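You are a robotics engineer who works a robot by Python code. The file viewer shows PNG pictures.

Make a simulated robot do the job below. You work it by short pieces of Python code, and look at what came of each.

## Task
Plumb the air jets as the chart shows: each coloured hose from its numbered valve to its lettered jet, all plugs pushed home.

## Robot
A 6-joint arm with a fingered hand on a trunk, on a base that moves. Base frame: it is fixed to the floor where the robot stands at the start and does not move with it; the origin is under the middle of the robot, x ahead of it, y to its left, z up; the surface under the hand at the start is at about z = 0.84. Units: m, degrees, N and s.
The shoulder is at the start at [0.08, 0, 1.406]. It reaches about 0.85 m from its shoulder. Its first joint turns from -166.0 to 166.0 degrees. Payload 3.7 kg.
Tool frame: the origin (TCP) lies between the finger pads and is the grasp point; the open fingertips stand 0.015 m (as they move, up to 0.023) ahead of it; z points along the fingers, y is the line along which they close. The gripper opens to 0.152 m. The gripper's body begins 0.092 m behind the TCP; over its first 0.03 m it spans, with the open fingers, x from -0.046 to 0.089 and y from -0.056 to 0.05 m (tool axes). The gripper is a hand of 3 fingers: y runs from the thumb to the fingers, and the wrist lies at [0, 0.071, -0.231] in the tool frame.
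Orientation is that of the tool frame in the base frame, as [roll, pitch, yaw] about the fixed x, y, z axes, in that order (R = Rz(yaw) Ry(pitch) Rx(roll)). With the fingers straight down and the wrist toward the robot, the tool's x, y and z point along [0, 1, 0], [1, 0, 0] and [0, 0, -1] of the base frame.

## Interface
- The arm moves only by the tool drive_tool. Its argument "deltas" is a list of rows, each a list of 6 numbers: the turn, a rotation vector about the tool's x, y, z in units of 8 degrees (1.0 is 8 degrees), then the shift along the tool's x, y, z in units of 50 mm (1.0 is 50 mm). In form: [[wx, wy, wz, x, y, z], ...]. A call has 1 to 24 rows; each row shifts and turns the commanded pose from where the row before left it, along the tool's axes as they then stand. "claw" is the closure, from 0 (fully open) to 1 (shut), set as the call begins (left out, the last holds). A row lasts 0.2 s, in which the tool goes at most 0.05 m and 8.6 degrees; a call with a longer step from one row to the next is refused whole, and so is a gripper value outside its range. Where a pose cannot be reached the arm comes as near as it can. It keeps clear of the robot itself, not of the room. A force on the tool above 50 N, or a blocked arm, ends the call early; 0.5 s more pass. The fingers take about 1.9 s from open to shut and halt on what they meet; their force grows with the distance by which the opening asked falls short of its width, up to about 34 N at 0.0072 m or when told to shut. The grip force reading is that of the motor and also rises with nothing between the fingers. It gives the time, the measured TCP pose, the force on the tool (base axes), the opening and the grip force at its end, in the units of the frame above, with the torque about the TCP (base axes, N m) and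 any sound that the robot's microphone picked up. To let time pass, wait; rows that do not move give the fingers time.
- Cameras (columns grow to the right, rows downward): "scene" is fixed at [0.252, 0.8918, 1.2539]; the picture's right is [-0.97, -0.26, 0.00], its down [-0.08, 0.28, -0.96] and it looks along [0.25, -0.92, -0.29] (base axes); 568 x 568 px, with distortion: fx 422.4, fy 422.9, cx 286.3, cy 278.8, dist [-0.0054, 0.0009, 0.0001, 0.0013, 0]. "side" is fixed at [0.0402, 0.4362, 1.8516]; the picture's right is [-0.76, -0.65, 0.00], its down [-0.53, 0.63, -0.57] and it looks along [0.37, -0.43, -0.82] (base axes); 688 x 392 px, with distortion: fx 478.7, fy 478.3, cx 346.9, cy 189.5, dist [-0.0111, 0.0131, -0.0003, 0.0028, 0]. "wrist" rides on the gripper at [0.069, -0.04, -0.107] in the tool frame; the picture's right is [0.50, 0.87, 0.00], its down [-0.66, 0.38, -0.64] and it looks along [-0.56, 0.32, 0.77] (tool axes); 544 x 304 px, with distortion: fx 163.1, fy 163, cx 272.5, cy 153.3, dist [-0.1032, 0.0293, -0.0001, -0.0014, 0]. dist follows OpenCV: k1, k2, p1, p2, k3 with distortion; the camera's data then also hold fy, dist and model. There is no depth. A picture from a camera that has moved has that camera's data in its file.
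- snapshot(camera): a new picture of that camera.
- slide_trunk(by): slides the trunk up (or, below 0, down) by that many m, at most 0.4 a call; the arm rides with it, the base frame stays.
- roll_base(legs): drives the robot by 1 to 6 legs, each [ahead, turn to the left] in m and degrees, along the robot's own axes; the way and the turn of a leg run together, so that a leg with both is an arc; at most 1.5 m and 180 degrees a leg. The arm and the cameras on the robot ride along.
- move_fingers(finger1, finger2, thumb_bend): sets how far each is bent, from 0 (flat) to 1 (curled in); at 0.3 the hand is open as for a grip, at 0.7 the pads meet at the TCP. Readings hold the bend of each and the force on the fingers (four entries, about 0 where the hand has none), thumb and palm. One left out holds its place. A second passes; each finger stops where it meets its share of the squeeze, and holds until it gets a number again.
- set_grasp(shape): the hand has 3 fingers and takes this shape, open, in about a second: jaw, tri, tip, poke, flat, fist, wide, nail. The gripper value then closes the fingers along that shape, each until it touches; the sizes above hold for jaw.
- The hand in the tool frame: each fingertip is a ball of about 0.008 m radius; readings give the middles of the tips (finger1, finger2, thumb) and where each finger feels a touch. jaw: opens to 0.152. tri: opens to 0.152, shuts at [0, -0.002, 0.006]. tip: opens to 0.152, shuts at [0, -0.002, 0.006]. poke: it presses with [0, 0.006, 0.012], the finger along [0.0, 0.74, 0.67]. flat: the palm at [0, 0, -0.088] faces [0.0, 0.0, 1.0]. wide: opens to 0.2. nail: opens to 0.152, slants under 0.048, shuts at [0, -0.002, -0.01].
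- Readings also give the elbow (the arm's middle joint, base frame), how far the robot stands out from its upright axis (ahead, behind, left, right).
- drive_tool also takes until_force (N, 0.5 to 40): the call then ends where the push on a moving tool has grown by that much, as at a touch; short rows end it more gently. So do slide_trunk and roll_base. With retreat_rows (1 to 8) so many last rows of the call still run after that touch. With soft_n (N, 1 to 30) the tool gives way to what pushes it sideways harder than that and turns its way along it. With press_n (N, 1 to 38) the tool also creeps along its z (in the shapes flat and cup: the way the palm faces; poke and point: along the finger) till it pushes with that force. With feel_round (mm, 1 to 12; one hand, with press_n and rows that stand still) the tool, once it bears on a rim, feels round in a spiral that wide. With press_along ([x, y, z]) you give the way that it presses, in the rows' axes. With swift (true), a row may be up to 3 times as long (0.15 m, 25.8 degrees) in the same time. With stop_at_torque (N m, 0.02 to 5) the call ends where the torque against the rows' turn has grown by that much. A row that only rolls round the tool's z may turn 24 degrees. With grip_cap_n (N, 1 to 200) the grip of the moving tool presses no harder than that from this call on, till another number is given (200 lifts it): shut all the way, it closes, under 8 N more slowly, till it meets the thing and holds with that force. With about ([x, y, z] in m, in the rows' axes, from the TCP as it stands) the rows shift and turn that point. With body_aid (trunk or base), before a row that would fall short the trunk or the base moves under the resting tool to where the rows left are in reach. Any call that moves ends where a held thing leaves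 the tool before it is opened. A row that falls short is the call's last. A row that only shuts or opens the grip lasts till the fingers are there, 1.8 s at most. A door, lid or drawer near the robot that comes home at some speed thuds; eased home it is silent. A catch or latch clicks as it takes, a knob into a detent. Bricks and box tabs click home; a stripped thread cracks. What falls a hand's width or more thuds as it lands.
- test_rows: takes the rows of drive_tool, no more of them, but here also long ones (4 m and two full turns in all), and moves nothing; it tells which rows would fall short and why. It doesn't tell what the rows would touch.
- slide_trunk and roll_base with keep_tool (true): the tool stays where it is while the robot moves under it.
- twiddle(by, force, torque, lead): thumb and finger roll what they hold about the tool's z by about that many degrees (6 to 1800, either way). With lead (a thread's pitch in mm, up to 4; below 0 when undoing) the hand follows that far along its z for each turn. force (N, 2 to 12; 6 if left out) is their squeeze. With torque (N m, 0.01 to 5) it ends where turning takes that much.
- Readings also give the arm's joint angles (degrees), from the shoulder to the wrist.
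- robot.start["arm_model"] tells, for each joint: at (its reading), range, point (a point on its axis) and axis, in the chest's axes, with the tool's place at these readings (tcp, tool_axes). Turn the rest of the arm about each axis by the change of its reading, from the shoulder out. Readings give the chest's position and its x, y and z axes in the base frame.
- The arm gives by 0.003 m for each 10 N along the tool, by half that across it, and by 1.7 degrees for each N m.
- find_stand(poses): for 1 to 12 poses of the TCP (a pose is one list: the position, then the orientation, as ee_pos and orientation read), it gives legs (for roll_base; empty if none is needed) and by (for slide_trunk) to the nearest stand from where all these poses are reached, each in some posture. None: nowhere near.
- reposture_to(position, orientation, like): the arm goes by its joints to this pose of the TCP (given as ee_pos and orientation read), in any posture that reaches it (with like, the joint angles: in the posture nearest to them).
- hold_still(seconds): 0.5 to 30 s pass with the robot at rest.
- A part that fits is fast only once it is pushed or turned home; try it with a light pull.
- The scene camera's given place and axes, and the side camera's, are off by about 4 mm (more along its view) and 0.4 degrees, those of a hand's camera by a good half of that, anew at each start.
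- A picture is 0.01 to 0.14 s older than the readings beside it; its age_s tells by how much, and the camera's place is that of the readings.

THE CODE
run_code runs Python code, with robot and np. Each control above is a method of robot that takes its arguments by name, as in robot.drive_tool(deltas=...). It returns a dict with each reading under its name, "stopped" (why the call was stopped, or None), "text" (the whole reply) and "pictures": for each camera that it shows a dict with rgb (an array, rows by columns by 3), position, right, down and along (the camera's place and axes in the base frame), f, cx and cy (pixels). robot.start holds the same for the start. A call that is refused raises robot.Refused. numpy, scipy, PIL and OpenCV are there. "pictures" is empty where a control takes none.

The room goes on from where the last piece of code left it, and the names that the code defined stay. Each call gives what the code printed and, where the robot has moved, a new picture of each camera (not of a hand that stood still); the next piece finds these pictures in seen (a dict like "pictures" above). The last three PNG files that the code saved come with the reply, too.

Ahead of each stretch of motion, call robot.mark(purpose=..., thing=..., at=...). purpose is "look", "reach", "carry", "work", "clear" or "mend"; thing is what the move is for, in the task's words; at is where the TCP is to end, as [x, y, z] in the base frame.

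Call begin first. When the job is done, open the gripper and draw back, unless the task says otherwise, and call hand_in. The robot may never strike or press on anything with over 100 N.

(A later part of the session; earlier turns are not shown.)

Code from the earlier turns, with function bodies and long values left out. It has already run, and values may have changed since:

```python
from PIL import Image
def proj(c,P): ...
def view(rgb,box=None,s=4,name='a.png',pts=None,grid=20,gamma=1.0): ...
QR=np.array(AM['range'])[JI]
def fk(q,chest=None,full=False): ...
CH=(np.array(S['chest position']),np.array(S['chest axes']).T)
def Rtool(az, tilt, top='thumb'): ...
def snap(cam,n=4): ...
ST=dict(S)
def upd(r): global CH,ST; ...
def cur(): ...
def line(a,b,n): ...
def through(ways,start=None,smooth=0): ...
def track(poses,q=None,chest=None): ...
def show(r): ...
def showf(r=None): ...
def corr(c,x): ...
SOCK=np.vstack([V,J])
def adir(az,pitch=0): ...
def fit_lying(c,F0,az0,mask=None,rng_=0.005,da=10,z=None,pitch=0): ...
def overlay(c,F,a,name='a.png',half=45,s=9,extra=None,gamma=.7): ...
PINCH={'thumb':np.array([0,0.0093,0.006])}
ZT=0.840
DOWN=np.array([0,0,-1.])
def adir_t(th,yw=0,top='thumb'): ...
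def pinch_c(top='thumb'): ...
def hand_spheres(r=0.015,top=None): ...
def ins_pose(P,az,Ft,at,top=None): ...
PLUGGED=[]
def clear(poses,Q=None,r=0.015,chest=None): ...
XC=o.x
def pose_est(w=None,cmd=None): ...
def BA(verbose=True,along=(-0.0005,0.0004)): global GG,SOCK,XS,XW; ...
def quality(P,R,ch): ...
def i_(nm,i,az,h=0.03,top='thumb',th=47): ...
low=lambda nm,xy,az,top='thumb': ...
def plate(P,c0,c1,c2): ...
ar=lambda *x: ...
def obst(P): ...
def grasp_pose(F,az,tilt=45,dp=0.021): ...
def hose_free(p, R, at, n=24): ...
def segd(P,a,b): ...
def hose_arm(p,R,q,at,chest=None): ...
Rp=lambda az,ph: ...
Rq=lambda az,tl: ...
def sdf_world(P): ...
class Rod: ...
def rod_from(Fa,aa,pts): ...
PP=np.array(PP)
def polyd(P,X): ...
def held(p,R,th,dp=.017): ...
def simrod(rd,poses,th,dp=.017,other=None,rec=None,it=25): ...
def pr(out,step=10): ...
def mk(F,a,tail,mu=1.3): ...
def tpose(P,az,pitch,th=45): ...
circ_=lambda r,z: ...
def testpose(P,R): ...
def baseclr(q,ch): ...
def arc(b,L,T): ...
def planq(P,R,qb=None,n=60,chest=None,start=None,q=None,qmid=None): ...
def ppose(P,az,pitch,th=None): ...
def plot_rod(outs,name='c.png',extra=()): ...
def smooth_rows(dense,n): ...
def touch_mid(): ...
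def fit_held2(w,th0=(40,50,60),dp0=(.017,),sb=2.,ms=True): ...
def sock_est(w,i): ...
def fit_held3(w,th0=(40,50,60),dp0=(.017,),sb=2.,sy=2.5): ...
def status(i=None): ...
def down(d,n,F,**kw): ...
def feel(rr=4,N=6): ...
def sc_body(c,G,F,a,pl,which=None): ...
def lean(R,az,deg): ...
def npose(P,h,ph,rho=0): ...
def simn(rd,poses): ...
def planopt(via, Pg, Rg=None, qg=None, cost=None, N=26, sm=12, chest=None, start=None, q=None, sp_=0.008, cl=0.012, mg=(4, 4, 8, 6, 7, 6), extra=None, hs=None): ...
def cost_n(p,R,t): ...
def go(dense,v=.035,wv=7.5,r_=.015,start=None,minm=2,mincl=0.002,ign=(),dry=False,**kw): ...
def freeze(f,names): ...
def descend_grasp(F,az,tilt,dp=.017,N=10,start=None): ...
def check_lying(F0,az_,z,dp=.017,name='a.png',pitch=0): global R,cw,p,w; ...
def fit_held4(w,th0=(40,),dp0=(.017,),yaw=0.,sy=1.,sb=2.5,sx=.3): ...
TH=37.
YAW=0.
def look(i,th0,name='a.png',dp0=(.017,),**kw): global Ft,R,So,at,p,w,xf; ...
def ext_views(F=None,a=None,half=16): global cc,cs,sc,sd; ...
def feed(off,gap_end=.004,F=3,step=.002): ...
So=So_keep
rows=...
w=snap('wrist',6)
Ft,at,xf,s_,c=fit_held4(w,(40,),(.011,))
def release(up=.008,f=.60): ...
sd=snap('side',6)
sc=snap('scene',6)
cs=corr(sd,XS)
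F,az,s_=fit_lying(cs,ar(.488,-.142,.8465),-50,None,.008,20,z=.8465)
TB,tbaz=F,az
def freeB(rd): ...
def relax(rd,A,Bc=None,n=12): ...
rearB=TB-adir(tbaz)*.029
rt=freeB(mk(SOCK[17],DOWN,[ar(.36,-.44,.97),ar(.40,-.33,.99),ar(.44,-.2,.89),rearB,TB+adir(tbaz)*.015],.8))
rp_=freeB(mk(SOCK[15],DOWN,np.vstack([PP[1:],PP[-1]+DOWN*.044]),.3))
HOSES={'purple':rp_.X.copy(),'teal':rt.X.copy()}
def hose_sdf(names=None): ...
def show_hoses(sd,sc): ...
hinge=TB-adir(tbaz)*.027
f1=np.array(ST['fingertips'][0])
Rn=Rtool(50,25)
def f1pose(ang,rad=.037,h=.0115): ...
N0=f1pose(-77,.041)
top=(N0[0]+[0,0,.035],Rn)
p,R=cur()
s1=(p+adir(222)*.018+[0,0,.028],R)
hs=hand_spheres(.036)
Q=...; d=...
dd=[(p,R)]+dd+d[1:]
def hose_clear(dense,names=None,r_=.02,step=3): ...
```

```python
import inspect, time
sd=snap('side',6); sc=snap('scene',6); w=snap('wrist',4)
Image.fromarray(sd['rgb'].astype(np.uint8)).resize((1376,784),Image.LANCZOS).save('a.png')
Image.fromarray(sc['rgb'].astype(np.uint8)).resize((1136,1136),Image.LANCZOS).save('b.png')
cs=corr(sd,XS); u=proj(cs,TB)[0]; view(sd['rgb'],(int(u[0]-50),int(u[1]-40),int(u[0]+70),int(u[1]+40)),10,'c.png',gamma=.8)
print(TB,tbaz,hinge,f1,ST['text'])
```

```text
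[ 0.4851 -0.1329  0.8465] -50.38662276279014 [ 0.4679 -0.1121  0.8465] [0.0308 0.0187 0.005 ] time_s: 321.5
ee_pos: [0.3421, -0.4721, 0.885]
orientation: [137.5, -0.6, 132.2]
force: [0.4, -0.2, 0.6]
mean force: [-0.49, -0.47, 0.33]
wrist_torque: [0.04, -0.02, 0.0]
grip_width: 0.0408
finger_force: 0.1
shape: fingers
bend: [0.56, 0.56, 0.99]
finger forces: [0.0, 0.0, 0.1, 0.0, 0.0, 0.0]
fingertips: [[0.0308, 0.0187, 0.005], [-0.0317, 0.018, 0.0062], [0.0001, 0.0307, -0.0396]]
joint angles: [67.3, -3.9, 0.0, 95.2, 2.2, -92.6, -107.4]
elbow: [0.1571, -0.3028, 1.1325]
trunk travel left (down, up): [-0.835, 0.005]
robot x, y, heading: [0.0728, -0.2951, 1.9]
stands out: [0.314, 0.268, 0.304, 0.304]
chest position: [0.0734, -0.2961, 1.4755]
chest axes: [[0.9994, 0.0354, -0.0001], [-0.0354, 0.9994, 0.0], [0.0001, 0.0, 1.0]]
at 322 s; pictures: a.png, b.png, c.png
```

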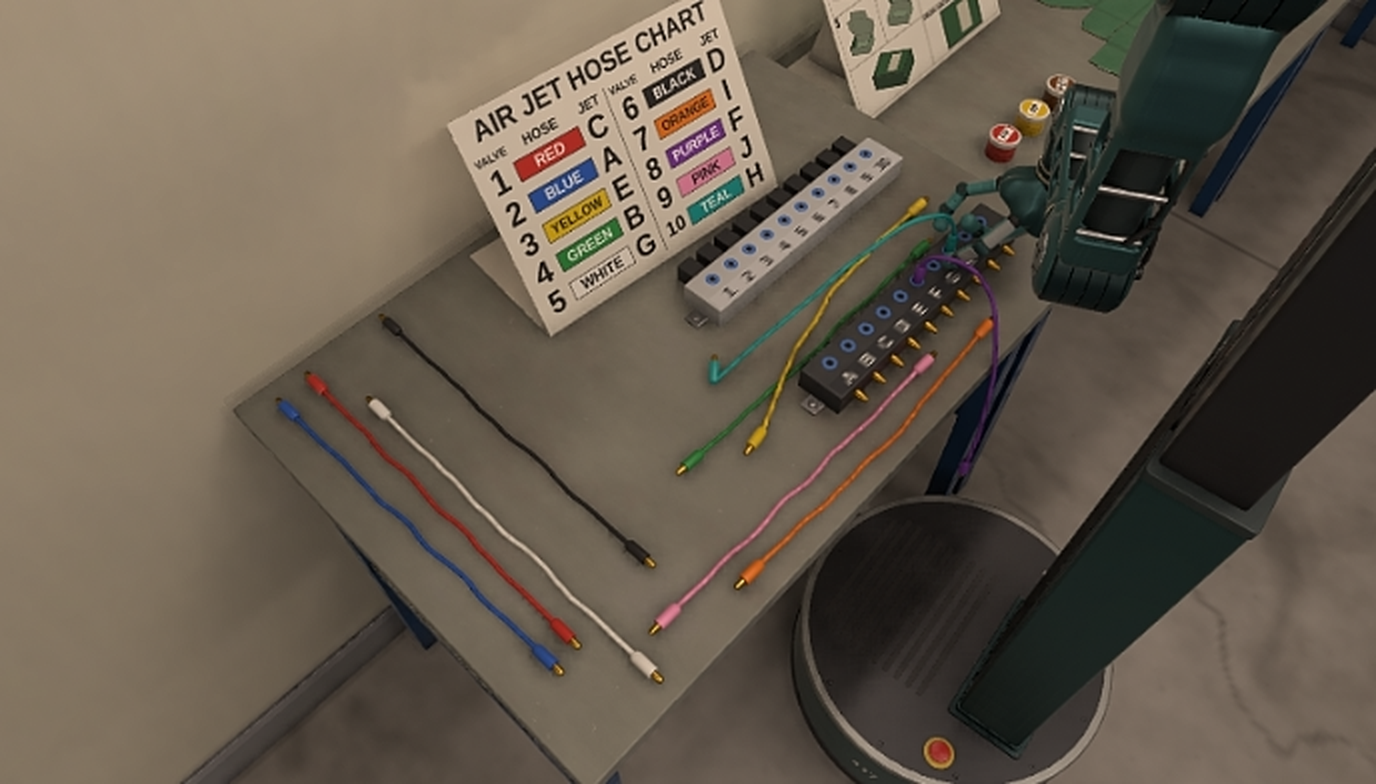

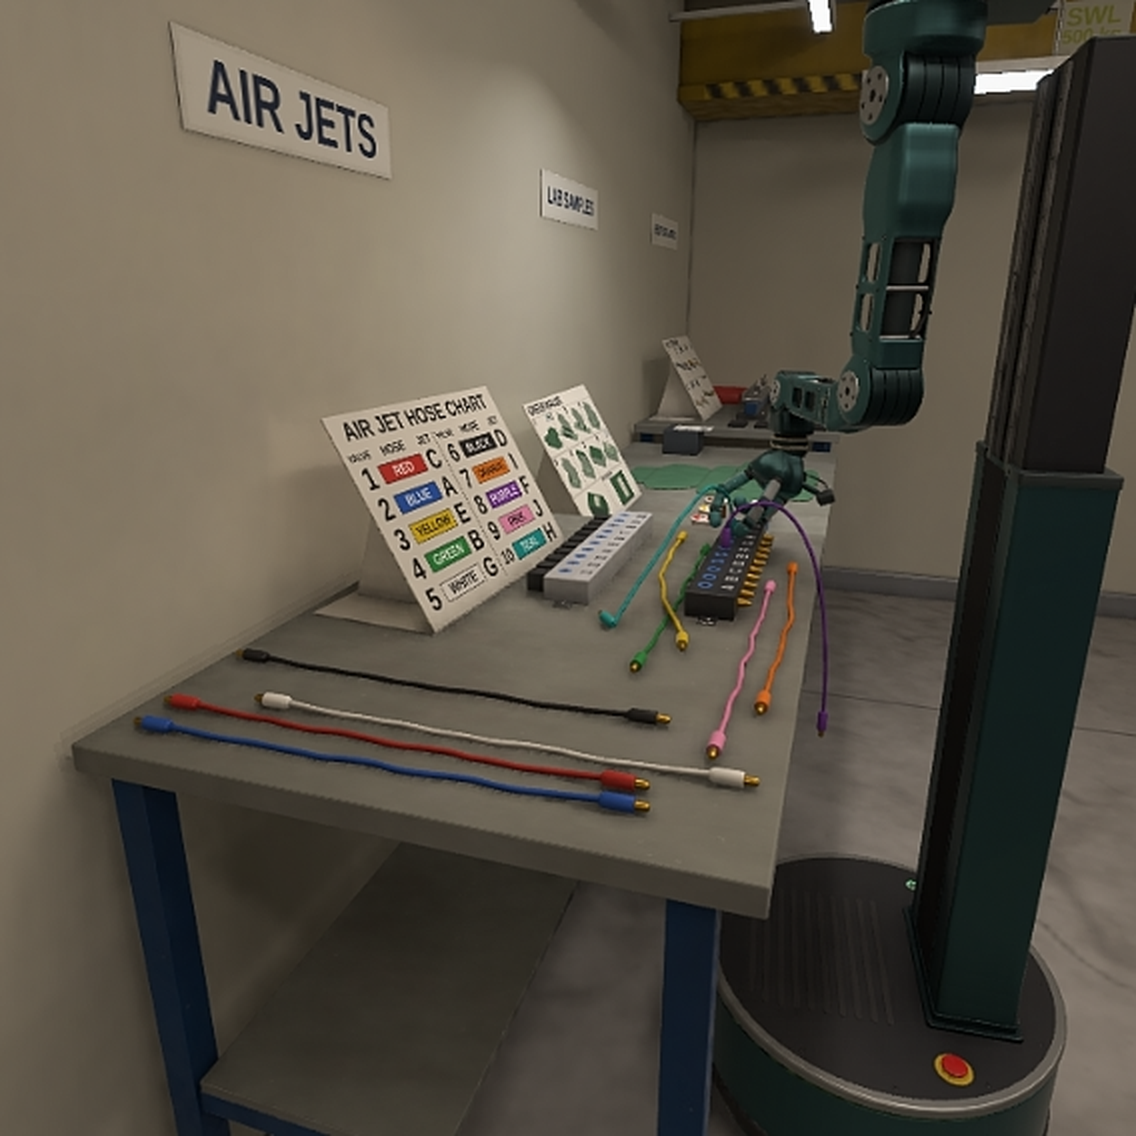

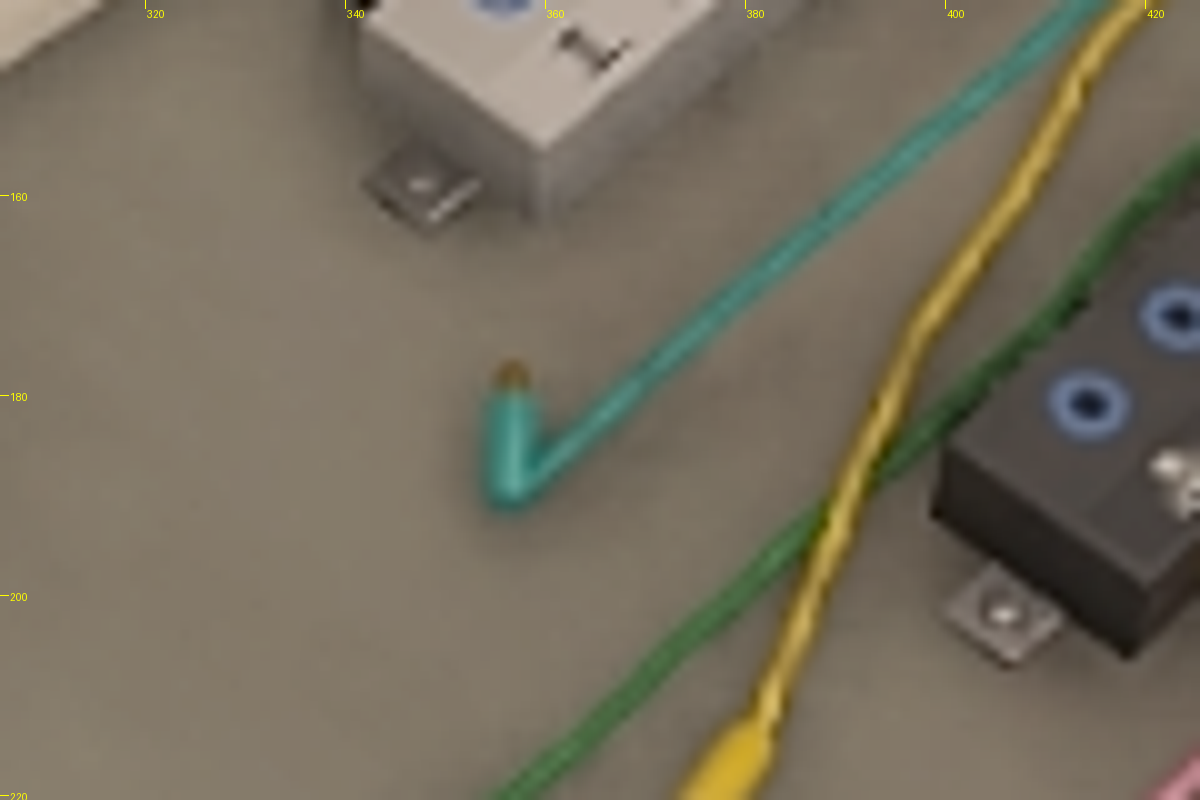

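```python
robot.mark(purpose='reach',thing='free plug of the teal hose',at=[float(v) for v in dd[-1][0]])
r=go(dd,.04,8,r_=.036,ign=('jet',))
F,az=check_lying(TB,tbaz,.8465)
view(w['rgb'],None,2.5,'b.png',grid=50)
```

```text
rows 35 margin 6.8 step 14.7 q3min 98 {'table': (0.036, 34, 4), 'valve': (0.0335, 34, 1), 'jet': (0.024, 0, 4), 'plugs': (0.0093, 0, 9), 'column': (0.0086, 27, 16)} qend [-11. -14.  99.  57. -41. 113.]
t 329.4 stop None pos [0.4664, -0.1222, 0.8998] rpy [-155.0, 0.2, -40.0] F [0.4, -0.5, 0.0] w 0.0406 ff 0.1 q [-11.1, -13.2, 0.0, 98.8, 56.2, -40.9, 114.1] chest [0.0734, -0.296, 1.4755]
plug [ 0.4845 -0.1264  0.8465] az -51.1 score 0.73 | hand az 49.9; tips behind front 12.4, side -24.3, above axis 40.9 mm
at 329 s; pictures: scene, wrist, side, a.png, b.png
```

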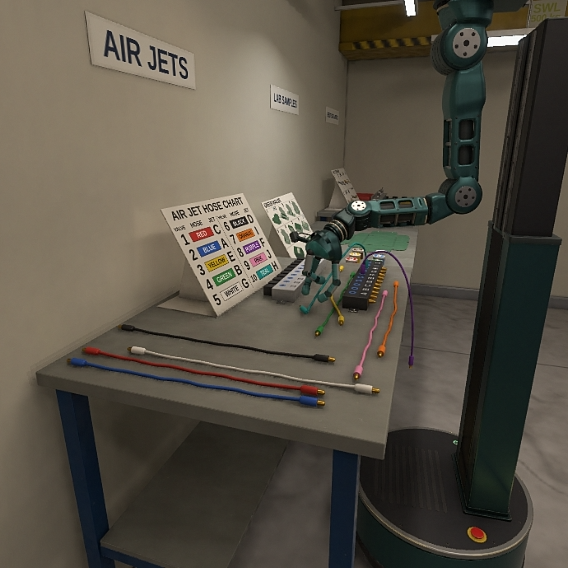

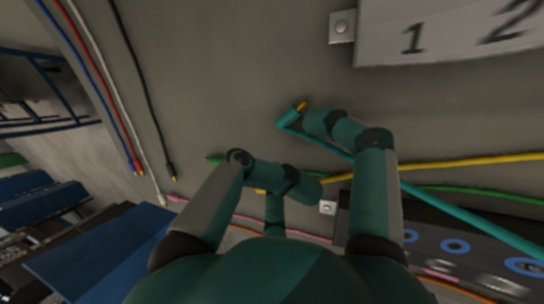

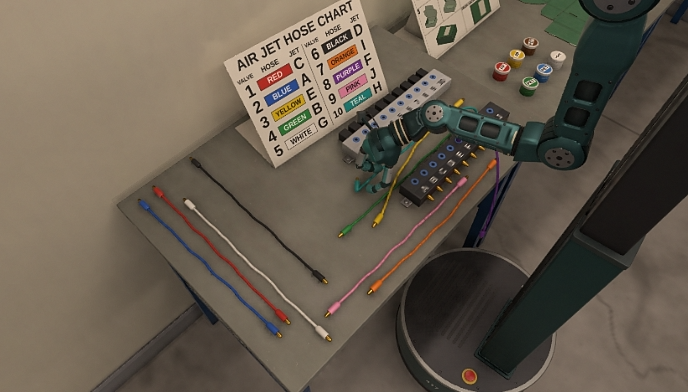

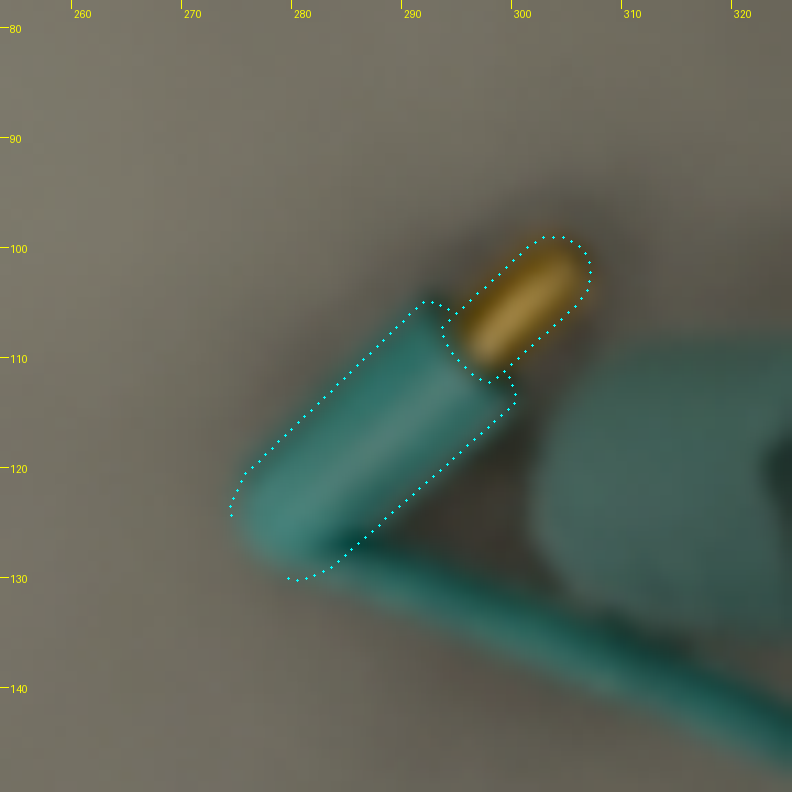

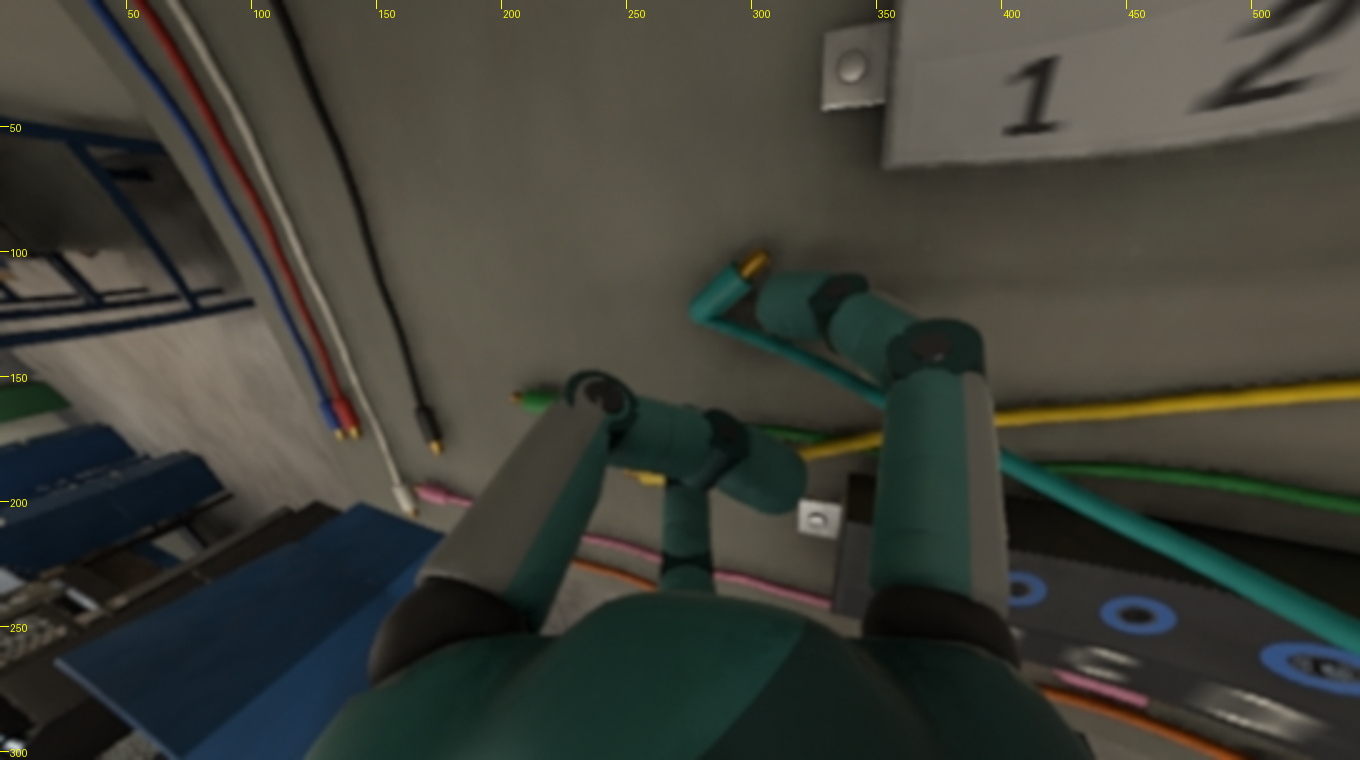

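```python
hinge=F-adir(az)*.027
print(hinge, p+R@np.array(ST['fingertips'][0]))
ways=[f1pose(-77,.041,.03),f1pose(-77,.041),f1pose(-65,.037)]+[f1pose(a_,.036) for a_ in range(-55,-9,5)]
d=through(ways,start=(p,R),smooth=2)
robot.mark(purpose='work',thing='swing the folded teal plug straight',at=[float(v) for v in d[-1][0]])
r=go(d,.008,5,r_=.036,start=(p,R),ign=('table',),until_force=4)
F,az=check_lying(hinge+adir(8)*.027,8,.8465)
print('hinge now',F-adir(az)*.027)
```

```text
[ 0.4676 -0.1054  0.8465] [ 0.4813 -0.1517  0.8877]
rows 11 margin 49.3 step 2.3 q3min 83 {'table': (0.001, 10, 0), 'valve': (0.0257, 7, 2), 'jet': (0.0558, 4, 8), 'column': (0.0457, 0, 16)} qend [-19.  -6.  84.  61. -30. 110.]
t 333.0 stop None pos [0.4884, -0.0813, 0.8633] rpy [-154.9, 0.1, -40.0] F [-0.4, -0.5, 0.8] w 0.0413 ff 0.3 q [-18.9, -6.1, 0.0, 84.1, 60.6, -30.4, 110.1] chest [0.0732, -0.2961, 1.4755]
plug [ 0.494  -0.0987  0.8465] az 7.9 score 0.60 | hand az 49.9; tips behind front 12.9, side 8.0, above axis 4.7 mm
hinge now [ 0.4673 -0.1024  0.8465]
at 333 s; pictures: scene, wrist, side, a.png
```

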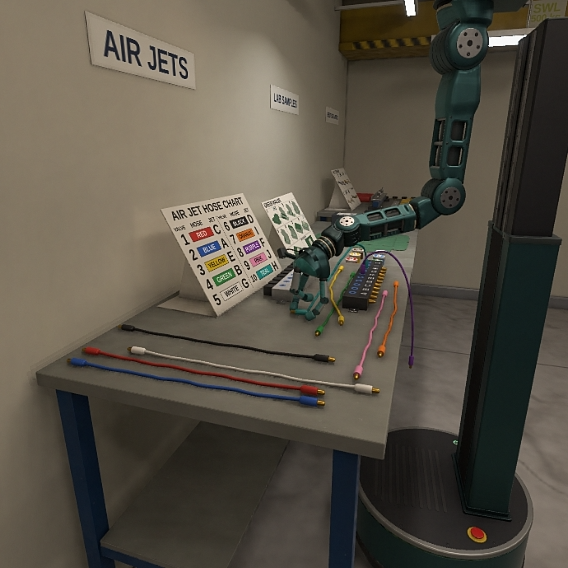

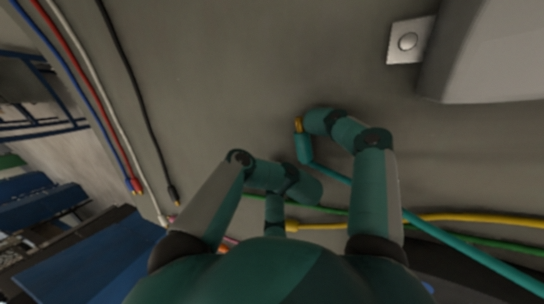

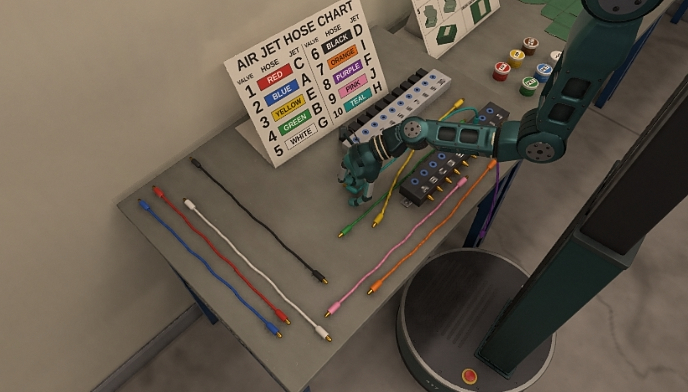

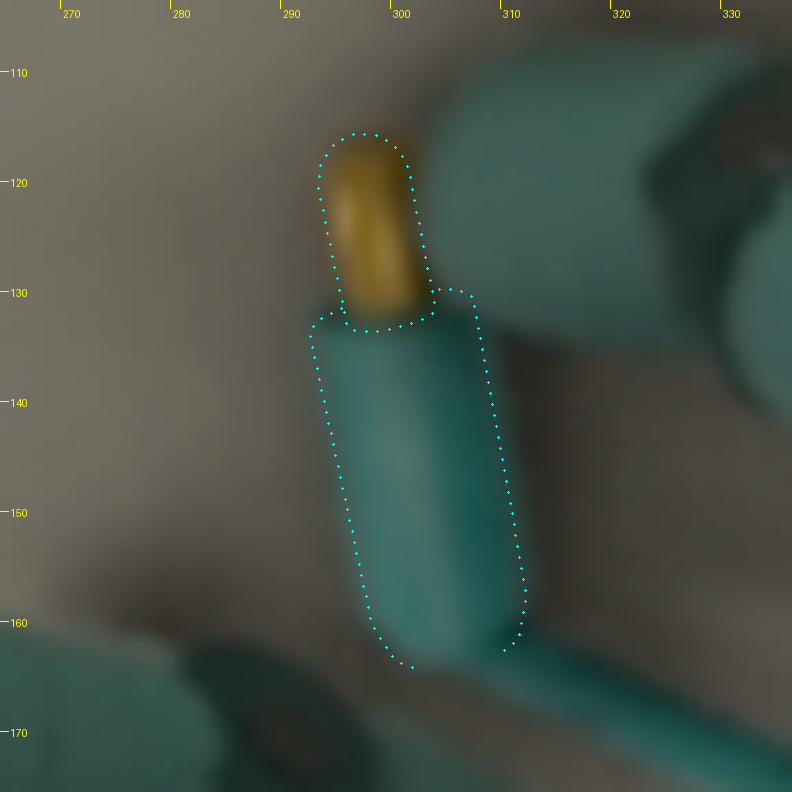

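```python
hinge=F-adir(az)*.027
print(np.round(HOSES['teal'][-6:],3))
X=HOSES['teal'].copy(); X[:,1]+=np.linspace(0,.009,len(X)); HOSES['teal']=X[:-2]
print(PINCH,TH,YAW)
for h_ in (30,40,50,60,70):
    for tl in (45,50):
        Fg=hinge+adir(h_+2)*.027; Pg,Rg=grasp_pose(Fg,h_,tl,.017); m,q,d_=quality(Pg,Rg,CH)
        print(h_,tl,round(m),np.round(q),clear([(Pg,Rg)],np.array([q]),.02),hose_clear([(Pg,Rg)],['teal'],.02)[0])
for h_ in (20,30,40,50,60,70,80):
    nm,P_,R_=i_('v10',9,h_,0.01,th=40); m,q,d_=quality(P_,R_,CH); print('V10',h_,round(m),None if q is None else np.round(q))
```

```text
[[ 0.448 -0.169  0.871]
 [ 0.454 -0.149  0.863]
 [ 0.46  -0.13   0.855]
 [ 0.467 -0.111  0.846]
 [ 0.481 -0.127  0.846]
 [ 0.495 -0.144  0.846]]
{'thumb': array([0.    , 0.0077, 0.0075]), 'f1': array([-0.0081, -0.0046,  0.006 ])} 37.0 0.0
Traceback (most recent call last):
  File "code159", line 8, in <module>
    print(h_,tl,round(m),np.round(q),clear([(Pg,Rg)],np.array([q]),.02),hose_clear([(Pg,Rg)],['teal'],.02)[0])
                         ~~~~~~~~^^^
TypeError: loop of ufunc does not support argument 0 of type NoneType which has no callable rint method
at 333 s; pictures: none, as the robot has not moved
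```

```python
for h_ in (30,40,50,60,70):
    for tl in (45,50):
        Fg=hinge+adir(h_+2)*.027; Pg,Rg=grasp_pose(Fg,h_,tl,.017); m,q,d_=quality(Pg,Rg,CH)
        if q is None: print(h_,tl,'none'); continue
        print(h_,tl,round(m),np.round(q),clear([(Pg,Rg)],np.array([q]),.02),hose_clear([(Pg,Rg)],['teal'],.02)[0])
for h_ in (20,30,40,50,60,70,80):
    nm,P_,R_=i_('v10',9,h_,0.01,th=40); m,q,d_=quality(P_,R_,CH); print('V10',h_,round(m),None if q is None else np.round(q))
print(QR)
```

```text
30 45 none
30 50 none
40 45 23 [ -19.  -12.   71.  -38.   31. -148.] {'table': (-0.0038, 0, 0), 'valve': (0.0442, 0, 2), 'jet': (0.0341, 0, 12), 'column': (0.0527, 0, 16)} (0.001, 9)
40 50 14 [-18. -11.  65. 148. -41.  25.] {'table': (-0.0041, 0, 1), 'valve': (0.0447, 0, 2), 'jet': (0.0232, 0, 12), 'column': (0.0588, 0, 16)} (0.0, 9)
50 45 24 [ -9.  -9.  69. 117. -45.  51.] {'table': (-0.0038, 0, 0), 'valve': (0.0374, 0, 2), 'jet': (0.0346, 0, 12)} (0.0, 9)
50 50 14 [ -7.  -8.  62. 124. -52.  42.] {'table': (-0.0041, 0, 1), 'valve': (0.0374, 0, 2), 'jet': (0.0239, 0, 12)} (-0.002, 9)
60 45 24 [ -2.  -5.  65. 104. -58.  57.] {'table': (-0.0038, 0, 0), 'valve': (0.0331, 0, 2), 'jet': (0.0384, 0, 12)} (-0.003, 8)
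60 50 14 [  0.  -3.  57. 110. -65.  50.] {'table': (-0.0041, 0, 1), 'valve': (0.0326, 0, 2), 'jet': (0.0279, 0, 15), 'plugs': (0.0572, 0, 15)} (-0.005, 15)
70 45 25 [  2.   0.  59.  96. -70.  59.] {'table': (-0.0038, 0, 0), 'valve': (0.0324, 0, 2), 'jet': (0.0374, 0, 7)} (-0.026, 15)
70 50 15 [  4.   3.  50. 101. -76.  52.] {'table': (-0.0041, 0, 1), 'valve': (0.0314, 0, 2), 'jet': (0.0299, 0, 15), 'plugs': (0.0495, 0, 15)} (-0.041, 15)
V10 20 -99 None
V10 30 -99 None
V10 40 -99 None
V10 50 11 [ 24.  41.  31.   0. -72. 108.]
V10 60 23 [ 24.  35.  43.   0. -78.  98.]
V10 70 32 [ 24.  30.  52.   0. -82.  88.]
V10 80 30 [ 24.  26.  59.   0. -85.  78.]
[[-164.  164.]
 [ -66.  124.]
 [   2.  147.]
 [-164.  164.]
 [-115.   55.]
 [-172.  172.]]
at 333 s; pictures: none, as the robot has not moved
```

```python
p,R=pose_est()
ways=[f1pose(a_,.036) for a_ in range(-8,33,5)]
d=through(ways,start=(p,R),smooth=2)
r=go(d,.008,5,r_=.036,start=(p,R),ign=('table',),until_force=4)
F,az=check_lying(hinge+adir(49)*.027,49,.8465,name='b.png')
Pg,Rg=grasp_pose(F,az,50,.017)
back=p+adir(az-90)*.003+[0,0,.012]
d=through([(back,R),(Pg+[0,0,.026],Rg)],start=(p,R),smooth=3)
robot.mark(purpose='reach',thing='free plug of the teal hose',at=[float(v) for v in Pg])
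r=go(d,.015,6,r_=.036,start=(p,R),ign=('table',))
r=upd(robot.move_fingers(finger1=.652,finger2=.652)); showf()
F,az=check_lying(F,az,.8465)
```

```text
rows 5 margin 55.3 step 2.0 q3min 82 {'table': (0.001, 4, 0), 'valve': (0.0386, 0, 2)} qend [-25.  -5.  82.  56. -25. 117.]
t 334.8 stop None pos [0.4838, -0.0525, 0.8639] rpy [-155.1, -0.4, -40.0] F [0.4, -0.9, 1.4] w 0.0411 ff 0.2 q [-25.9, -4.6, 0.0, 82.7, 54.0, -24.6, 118.5] chest [0.0732, -0.2961, 1.4755]
plug [ 0.4854 -0.0806  0.8465] az 56.4 score 0.50 | hand az 50.2; tips behind front -9.8, side 18.5, above axis 4.4 mm
rows 6 margin 52.5 step 19.8 q3min 69 {'table': (0.0076, 0, 4), 'valve': (0.0256, 5, 2), 'jet': (0.0512, 5, 12)} qend [ -2.  -8.  70. 110. -58.  56.]
t 336.5 stop None pos [0.4768, -0.0946, 0.8831] rpy [-129.9, 0.3, -33.8] F [-0.1, 0.7, -0.6] w 0.0408 ff 0.1 q [-1.8, -8.1, 0.0, 69.8, 110.2, -57.6, 56.0] chest [0.0734, -0.2962, 1.4755]
bend [0.65, 0.64, 1.0] forces [0.0, 0.0, 0.1, 0.1, 0.0, 0.0] tips [[0.0158, 0.0084, 0.0065], [-0.0166, 0.0089, 0.0067], [-0.0007, 0.0292, -0.0395]] {}
plug [ 0.4848 -0.0789  0.8465] az 55.7 score 0.43 | hand az 55.9; tips behind front 18.8, side -1.9, above axis 25.8 mm
at 337 s; pictures: scene, wrist, side, b.png, a.png
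```

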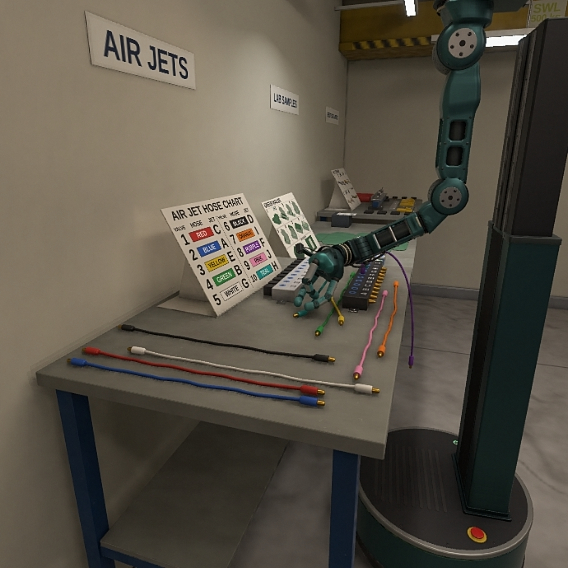

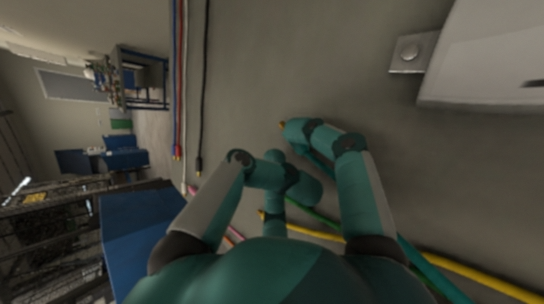

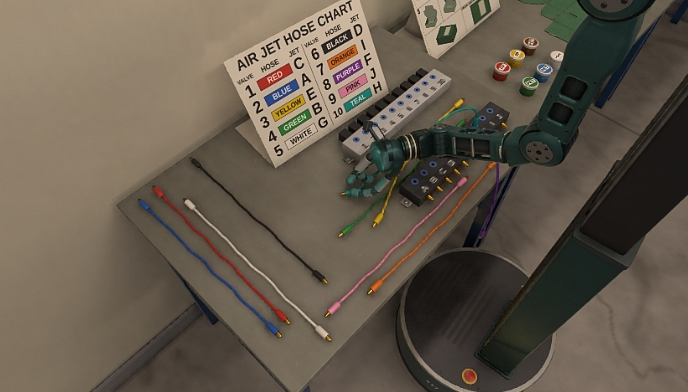

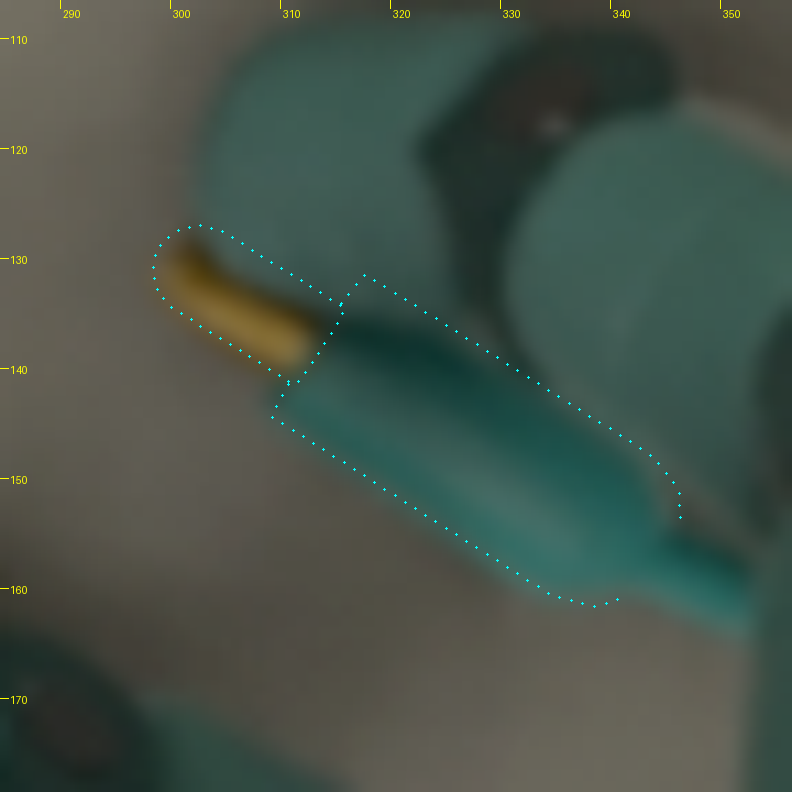

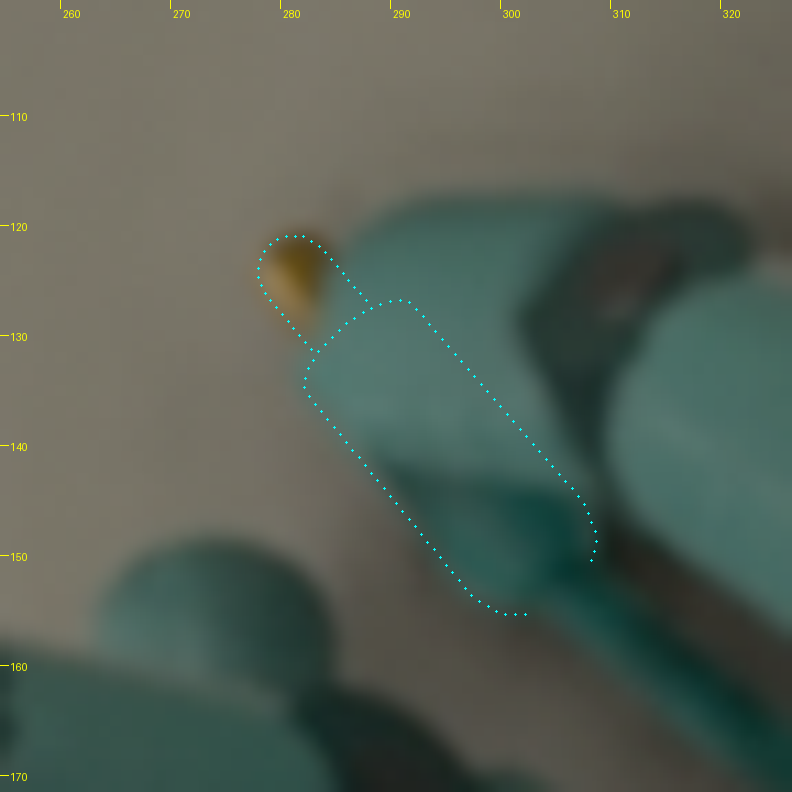

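```python
F=ar(.4850,-.0796,.8465); az=56
r=descend_grasp(F,az,50,start=(p,R))
if r is not None:
    F,az=check_lying(F,az,.8465,name='b.png')
    r=upd(robot.move_fingers(finger1=1,finger2=1)); show(r); showf()
    w=snap('wrist',6); Ft,at,xf,s_,c=fit_held4(w,th0=(40,)); print(np.round(xf,1),s_); overlay(c,Ft,at,'a.png',half=36,s=12,gamma=.55)
```

```text
rows 2 margin 49.9 step 4.6 q3min 60 {'table': (0.0018, 1, 1), 'valve': (0.0333, 0, 2), 'jet': (0.0314, 1, 12)} qend [ -2.  -5.  61. 114. -59.  49.]
t 338.6 stop None pos [0.4761, -0.0937, 0.862] rpy [-129.7, 0.0, -33.8] F [-0.2, 0.4, -0.5] w 0.0371 ff 0.1 q [-2.4, -5.4, 0.0, 60.9, 114.4, -59.6, 48.6] chest [0.0735, -0.2961, 1.4755]
t 339.9 stop None pos [0.4759, -0.0938, 0.8602] rpy [-129.3, -0.1, -33.7] F [0.9, 1.6, 8.8] w 0.0369 ff 5.3 q [-2.4, -4.7, 0.0, 59.0, 115.2, -60.3, 47.2] chest [0.0715, -0.2971, 1.4744]
bend [0.66, 0.66, 1.0] forces [4.7, 5.7, 0.0, 0.0, 0.0, 0.1] tips [[0.014, 0.008, 0.0066], [-0.0153, 0.0078, 0.0064], [0.0005, 0.0283, -0.0391]] {'touch': [[0.0166, 0.0152, 0.0104], [-0.0166, 0.0147, 0.0112], None]}
plug [ 0.4839 -0.0781  0.8465] az 55.4 score 0.55 | hand az 56.4; tips behind front 18.0, side -1.4, above axis 3.1 mm
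t 340.8 stop None pos [0.4751, -0.0942, 0.8579] rpy [-129.5, -0.1, -33.8] F [0.2, 0.8, 6.9] w 0.0363 ff 17.2 q [-2.3, -4.7, 0.0, 58.8, 115.1, -60.4, 47.2] chest [0.0719, -0.2969, 1.4743]
bend [0.68, 0.68, 1.0] forces [16.2, 18.0, 0.1, 0.0, 0.0, 0.0] tips [[0.0125, 0.0063, 0.0042], [-0.012, 0.0066, 0.0051], [-0.001, 0.0305, -0.0385]] {'touch': [[0.0084, 0.0083, 0.0061], [-0.0079, 0.0097, 0.0073], None]}
[37.5 17.3 -1.5 -0.7 -0.1] 0.523383179626978
at 341 s; pictures: scene, wrist, side, b.png, a.png
```

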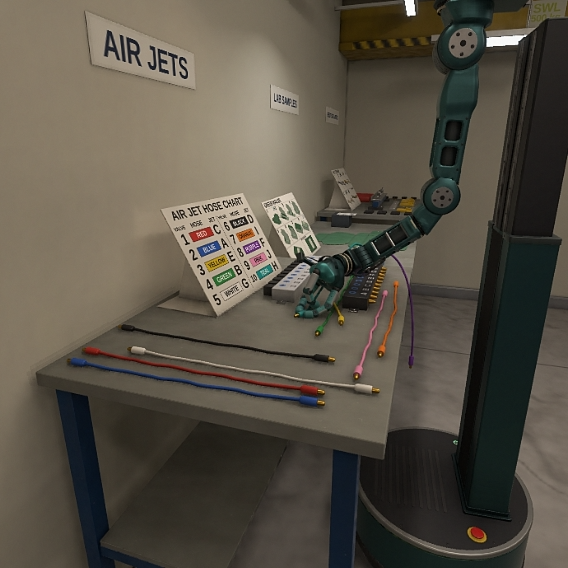

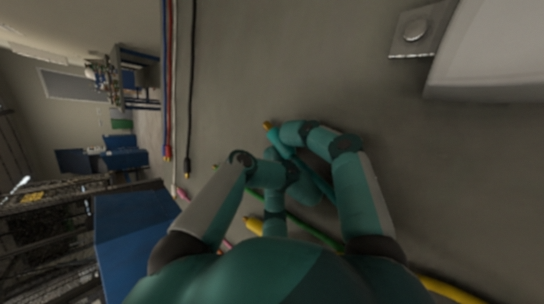

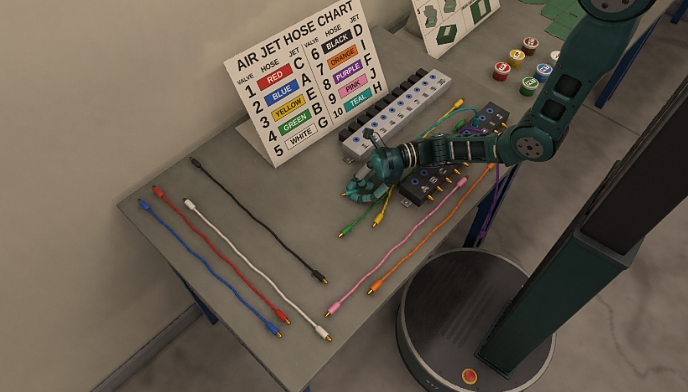

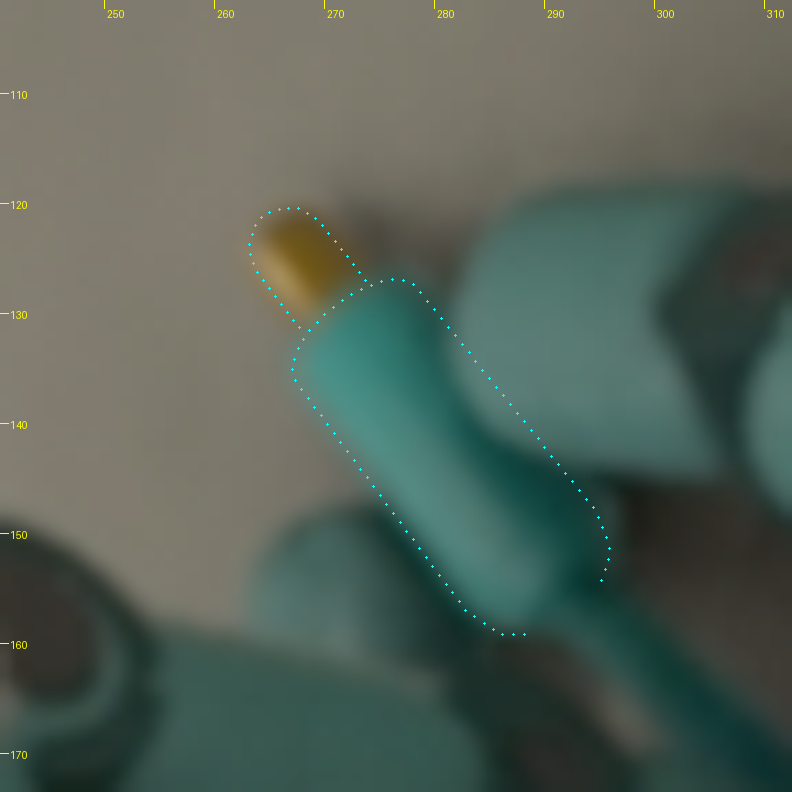

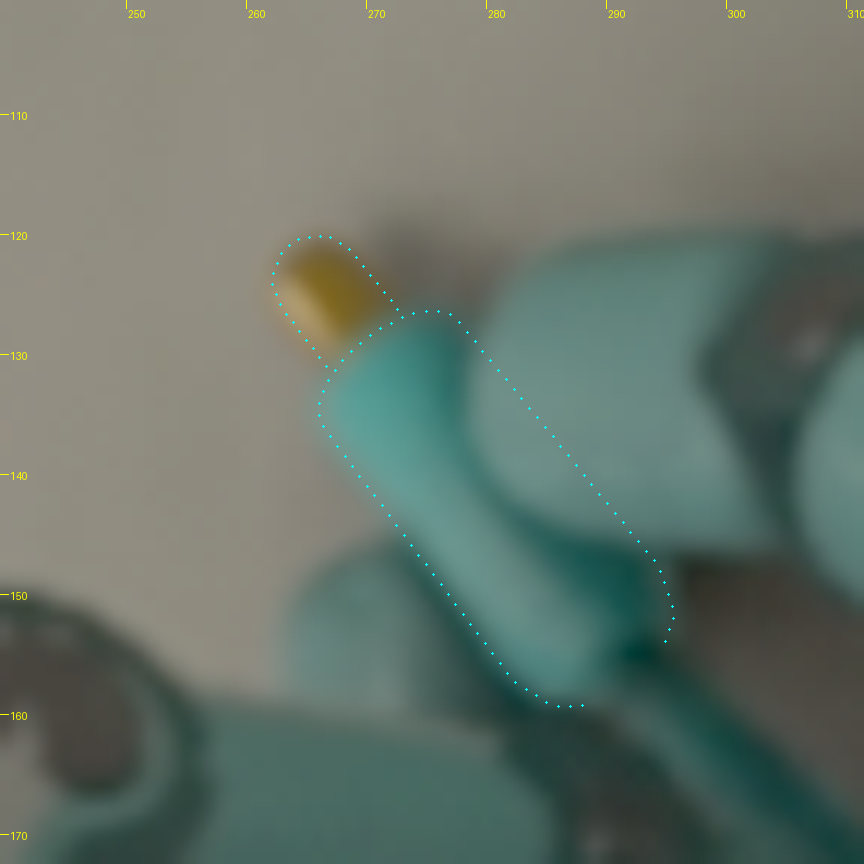

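```python
from scipy.spatial import cKDTree
def freeE(rd,end):
    rd.k[1 if end==0 else -2]=1e-6*rd.k[2]; rd.B=np.kron(rd.D.T@(rd.k[:,None]*rd.D),np.eye(3)); return rd
def dense_hand(r=.012):
    hp,hr=hand_spheres(r); P=[];Rr=[]
    for idx in ([0,1,2,3],[4,5,6,7],[8,9,10,11],[12,14],[14,15]):
        for a,b in zip(idx[:-1],idx[1:]):
            for t in np.linspace(0,1,4): P.append(hp[a]*(1-t)+hp[b]*t); Rr.append((hr[a]*(1-t)+hr[b]*t)-.001)
    P.append(hp[13]); Rr.append(hr[13]); return np.array(P),np.array(Rr)
DH=dense_hand()
def simh(rd,poses,th,dp=.017,other=None,it=20,chest=None,q=None,hand=True):
    out=[]; Q=track(poses,q=q,chest=chest)
    for i,(p,R) in enumerate(poses):
        C_=DH[0]@R.T+p; rr=DH[1]
        if not np.isnan(Q[i]).any():
            pts=fk(Q[i],chest,True)[2]; C_=np.vstack([C_,np.linspace(pts[2],pts[4],10)]); rr=np.r_[rr,[.045]*10]
        rd.sdf=(lambda P,C_=C_,rr=rr:np.minimum(sdf_world(P),(np.linalg.norm(P[:,None]-C_,axis=2)-rr).min(1))) if hand else sdf_world
        t=th if np.isscalar(th) else th[i]
        rd.step(held(p,R,t,dp),other,it=it); k=R.T@rd.kap(); b=adir_t(t+90)
        dh=(np.linalg.norm(rd.X[3:-3,None]-C_,axis=2)-rr-.003); j=np.unravel_index(dh.argmin(),dh.shape)
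        out.append((p,R,rd.X.copy(),k[0],k@b,dh.min(),j))
    rd.sdf=sdf_world
    return out
def prh(out,step=10):
    for o in out[::step]+[out[-1]]:
        X=o[2]; a=X[-1]-X[-3]; print(np.round(o[0],3),'kap %5.1f side %5.1f'%(o[3],o[4]),'hand %.3f'%o[5],tuple(int(v) for v in o[6]),'mid',np.round(X[12],3),'tail',np.round(X[-2],3),'az %4d pitch %3d'%(np.degrees(np.arctan2(a[1],a[0])),np.degrees(np.arcsin(a[2]/np.linalg.norm(a)))))
def seated(i): return (SOCK[i].copy(),DOWN.copy())
def held_guess(th=41,dp=.017):
    a=adir_t(th); return pinch_c()*[.5,1,1]+a*dp+adir_t(th+90)*-.0025,a
def rod_on(Fa,aa,X,end=None):
    # X: polyline from the held plug's rear to the far pin tip
    rd=Rod(rod_from(np.array(Fa,float),np.array(aa,float),X),.14,.15,1.3)
    if end is not None: freeE(rd,end)
    return rd
p,R=pose_est(); Fa,aa=held(p,R,38)
X=HOSES['teal'][::-1][1:]
rdT=rod_on(Fa,aa,X,0); relax(rdT,(Fa,aa),seated(17),6); print(np.round(rdT.X[::4],3))
Ft_,at_=held_guess()
Pg,Rg=ins_pose(SOCK[9]+[0,0,.0145+.014],66,Ft_,at_); print(Pg,quality(Pg,Rg,CH))
dC,QC=planopt([p+[0,0,.03],ar(.47,-.16,.97),ar(.49,-.42,.99),Pg+[0,0,.04]],Pg,Rg,start=(p,R))
print(np.round(QC[::3]))
go(dC,.03,7,start=(p,R),ign=('table',),dry=True)
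import copy
o=simh(copy.deepcopy(rdT),dC[::2]+[dC[-1]],38,other=seated(17)); prh(o,5); plot_rod(o[::5]+[o[-1]],extra=[HOSES['purple']])
```

```text
[[ 0.493 -0.067  0.846]
 [ 0.456 -0.143  0.861]
 [ 0.431 -0.22   0.895]
 [ 0.406 -0.295  0.935]
 [ 0.381 -0.374  0.965]
 [ 0.356 -0.451  0.944]
 [ 0.351 -0.467  0.86 ]]
[ 0.5493 -0.5408  0.9201] (np.float64(30.6675376514425), array([ 21.8487,  31.4158,  52.799 ,  -1.0258, -84.3325,  94.2661]), np.float64(0.12594553943155345))
[[  -2.   -5.   59.  115.  -60.   47.]
 [   5.  -11.   85.   94.  -63.   71.]
 [  12.  -13.  104.   77.  -72.   91.]
 [  20.   -9.  111.   63.  -83.  100.]
 [  24.   -3.  113.   52.  -94.  105.]
 [  26.    4.  111.   41. -104.  105.]
 [  27.   12.  103.   28. -108.  102.]
 [  25.   21.   85.   15. -103.   96.]
 [  23.   30.   62.    2.  -91.   94.]]
rows 20 margin 6.9 step 12.8 q3min 52 {'table': (0.013, 0, 5), 'valve': (0.0334, 0, 2), 'jet': (0.0415, 0, 12), 'chart': (0.022, 19, 13), 'column': (0.0449, 4, 16)} qend [ 22.  31.  53.  -1. -84.  94.]
[ 0.475 -0.094  0.858] kap -18.8 side  30.4 hand -0.001 (0, 26) mid [ 0.411 -0.297  0.931] tail [ 0.351 -0.467  0.882] az    0 pitch -90
[ 0.474 -0.104  0.899] kap  -9.1 side  17.6 hand -0.000 (0, 26) mid [ 0.402 -0.306  0.967] tail [ 0.351 -0.467  0.882] az    0 pitch -90
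[ 0.472 -0.131  0.934] kap -22.0 side  48.3 hand 0.000 (2, 9) mid [ 0.442 -0.341  1.007] tail [ 0.351 -0.467  0.882] az    0 pitch -90
[ 0.471 -0.161  0.965] kap   8.3 side  72.4 hand 0.002 (1, 6) mid [ 0.48  -0.376  1.003] tail [ 0.351 -0.467  0.882] az    0 pitch -90
[ 0.473 -0.202  0.973] kap  23.0 side  80.8 hand 0.000 (0, 3) mid [ 0.499 -0.412  0.997] tail [ 0.351 -0.467  0.882] az    0 pitch -90
[ 0.477 -0.247  0.977] kap  35.6 side  82.1 hand -0.000 (0, 3) mid [ 0.51  -0.45   0.987] tail [ 0.351 -0.467  0.882] az    0 pitch -90
[ 0.48  -0.291  0.98 ] kap  38.7 side  82.1 hand -0.000 (0, 3) mid [ 0.508 -0.489  0.984] tail [ 0.351 -0.467  0.882] az    0 pitch -90
[ 0.483 -0.335  0.983] kap  44.3 side  79.3 hand 0.001 (0, 3) mid [ 0.496 -0.53   0.981] tail [ 0.351 -0.467  0.882] az    0 pitch -90
[ 0.487 -0.38   0.987] kap  53.3 side  73.5 hand 0.004 (0, 2) mid [ 0.469 -0.571  0.979] tail [ 0.351 -0.467  0.882] az    0 pitch -90
[ 0.493 -0.423  0.988] kap  67.4 side  61.0 hand 0.007 (0, 2) mid [ 0.43  -0.603  0.979] tail [ 0.351 -0.467  0.882] az    0 pitch -90
[ 0.511 -0.463  0.979] kap  82.7 side  37.6 hand 0.013 (0, 1) mid [ 0.396 -0.618  0.98 ] tail [ 0.351 -0.467  0.882] az    0 pitch -90
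[ 0.53  -0.502  0.97 ] kap  90.1 side  11.1 hand 0.016 (0, 1) mid [ 0.377 -0.623  0.982] tail [ 0.351 -0.467  0.882] az    0 pitch -90
[ 0.547 -0.536  0.956] kap  89.6 side -12.4 hand 0.016 (0, 13) mid [ 0.371 -0.624  0.984] tail [ 0.351 -0.467  0.882] az    0 pitch -90
[ 0.549 -0.541  0.92 ] kap  88.2 side -19.3 hand 0.015 (0, 13) mid [ 0.375 -0.624  0.976] tail [ 0.351 -0.467  0.882] az    0 pitch -90
[ 0.549 -0.541  0.92 ] kap  88.2 side -19.3 hand 0.015 (0, 13) mid [ 0.375 -0.624  0.976] tail [ 0.351 -0.467  0.882] az    0 pitch -90
at 341 s; pictures: scene, wrist, side, c.png
```

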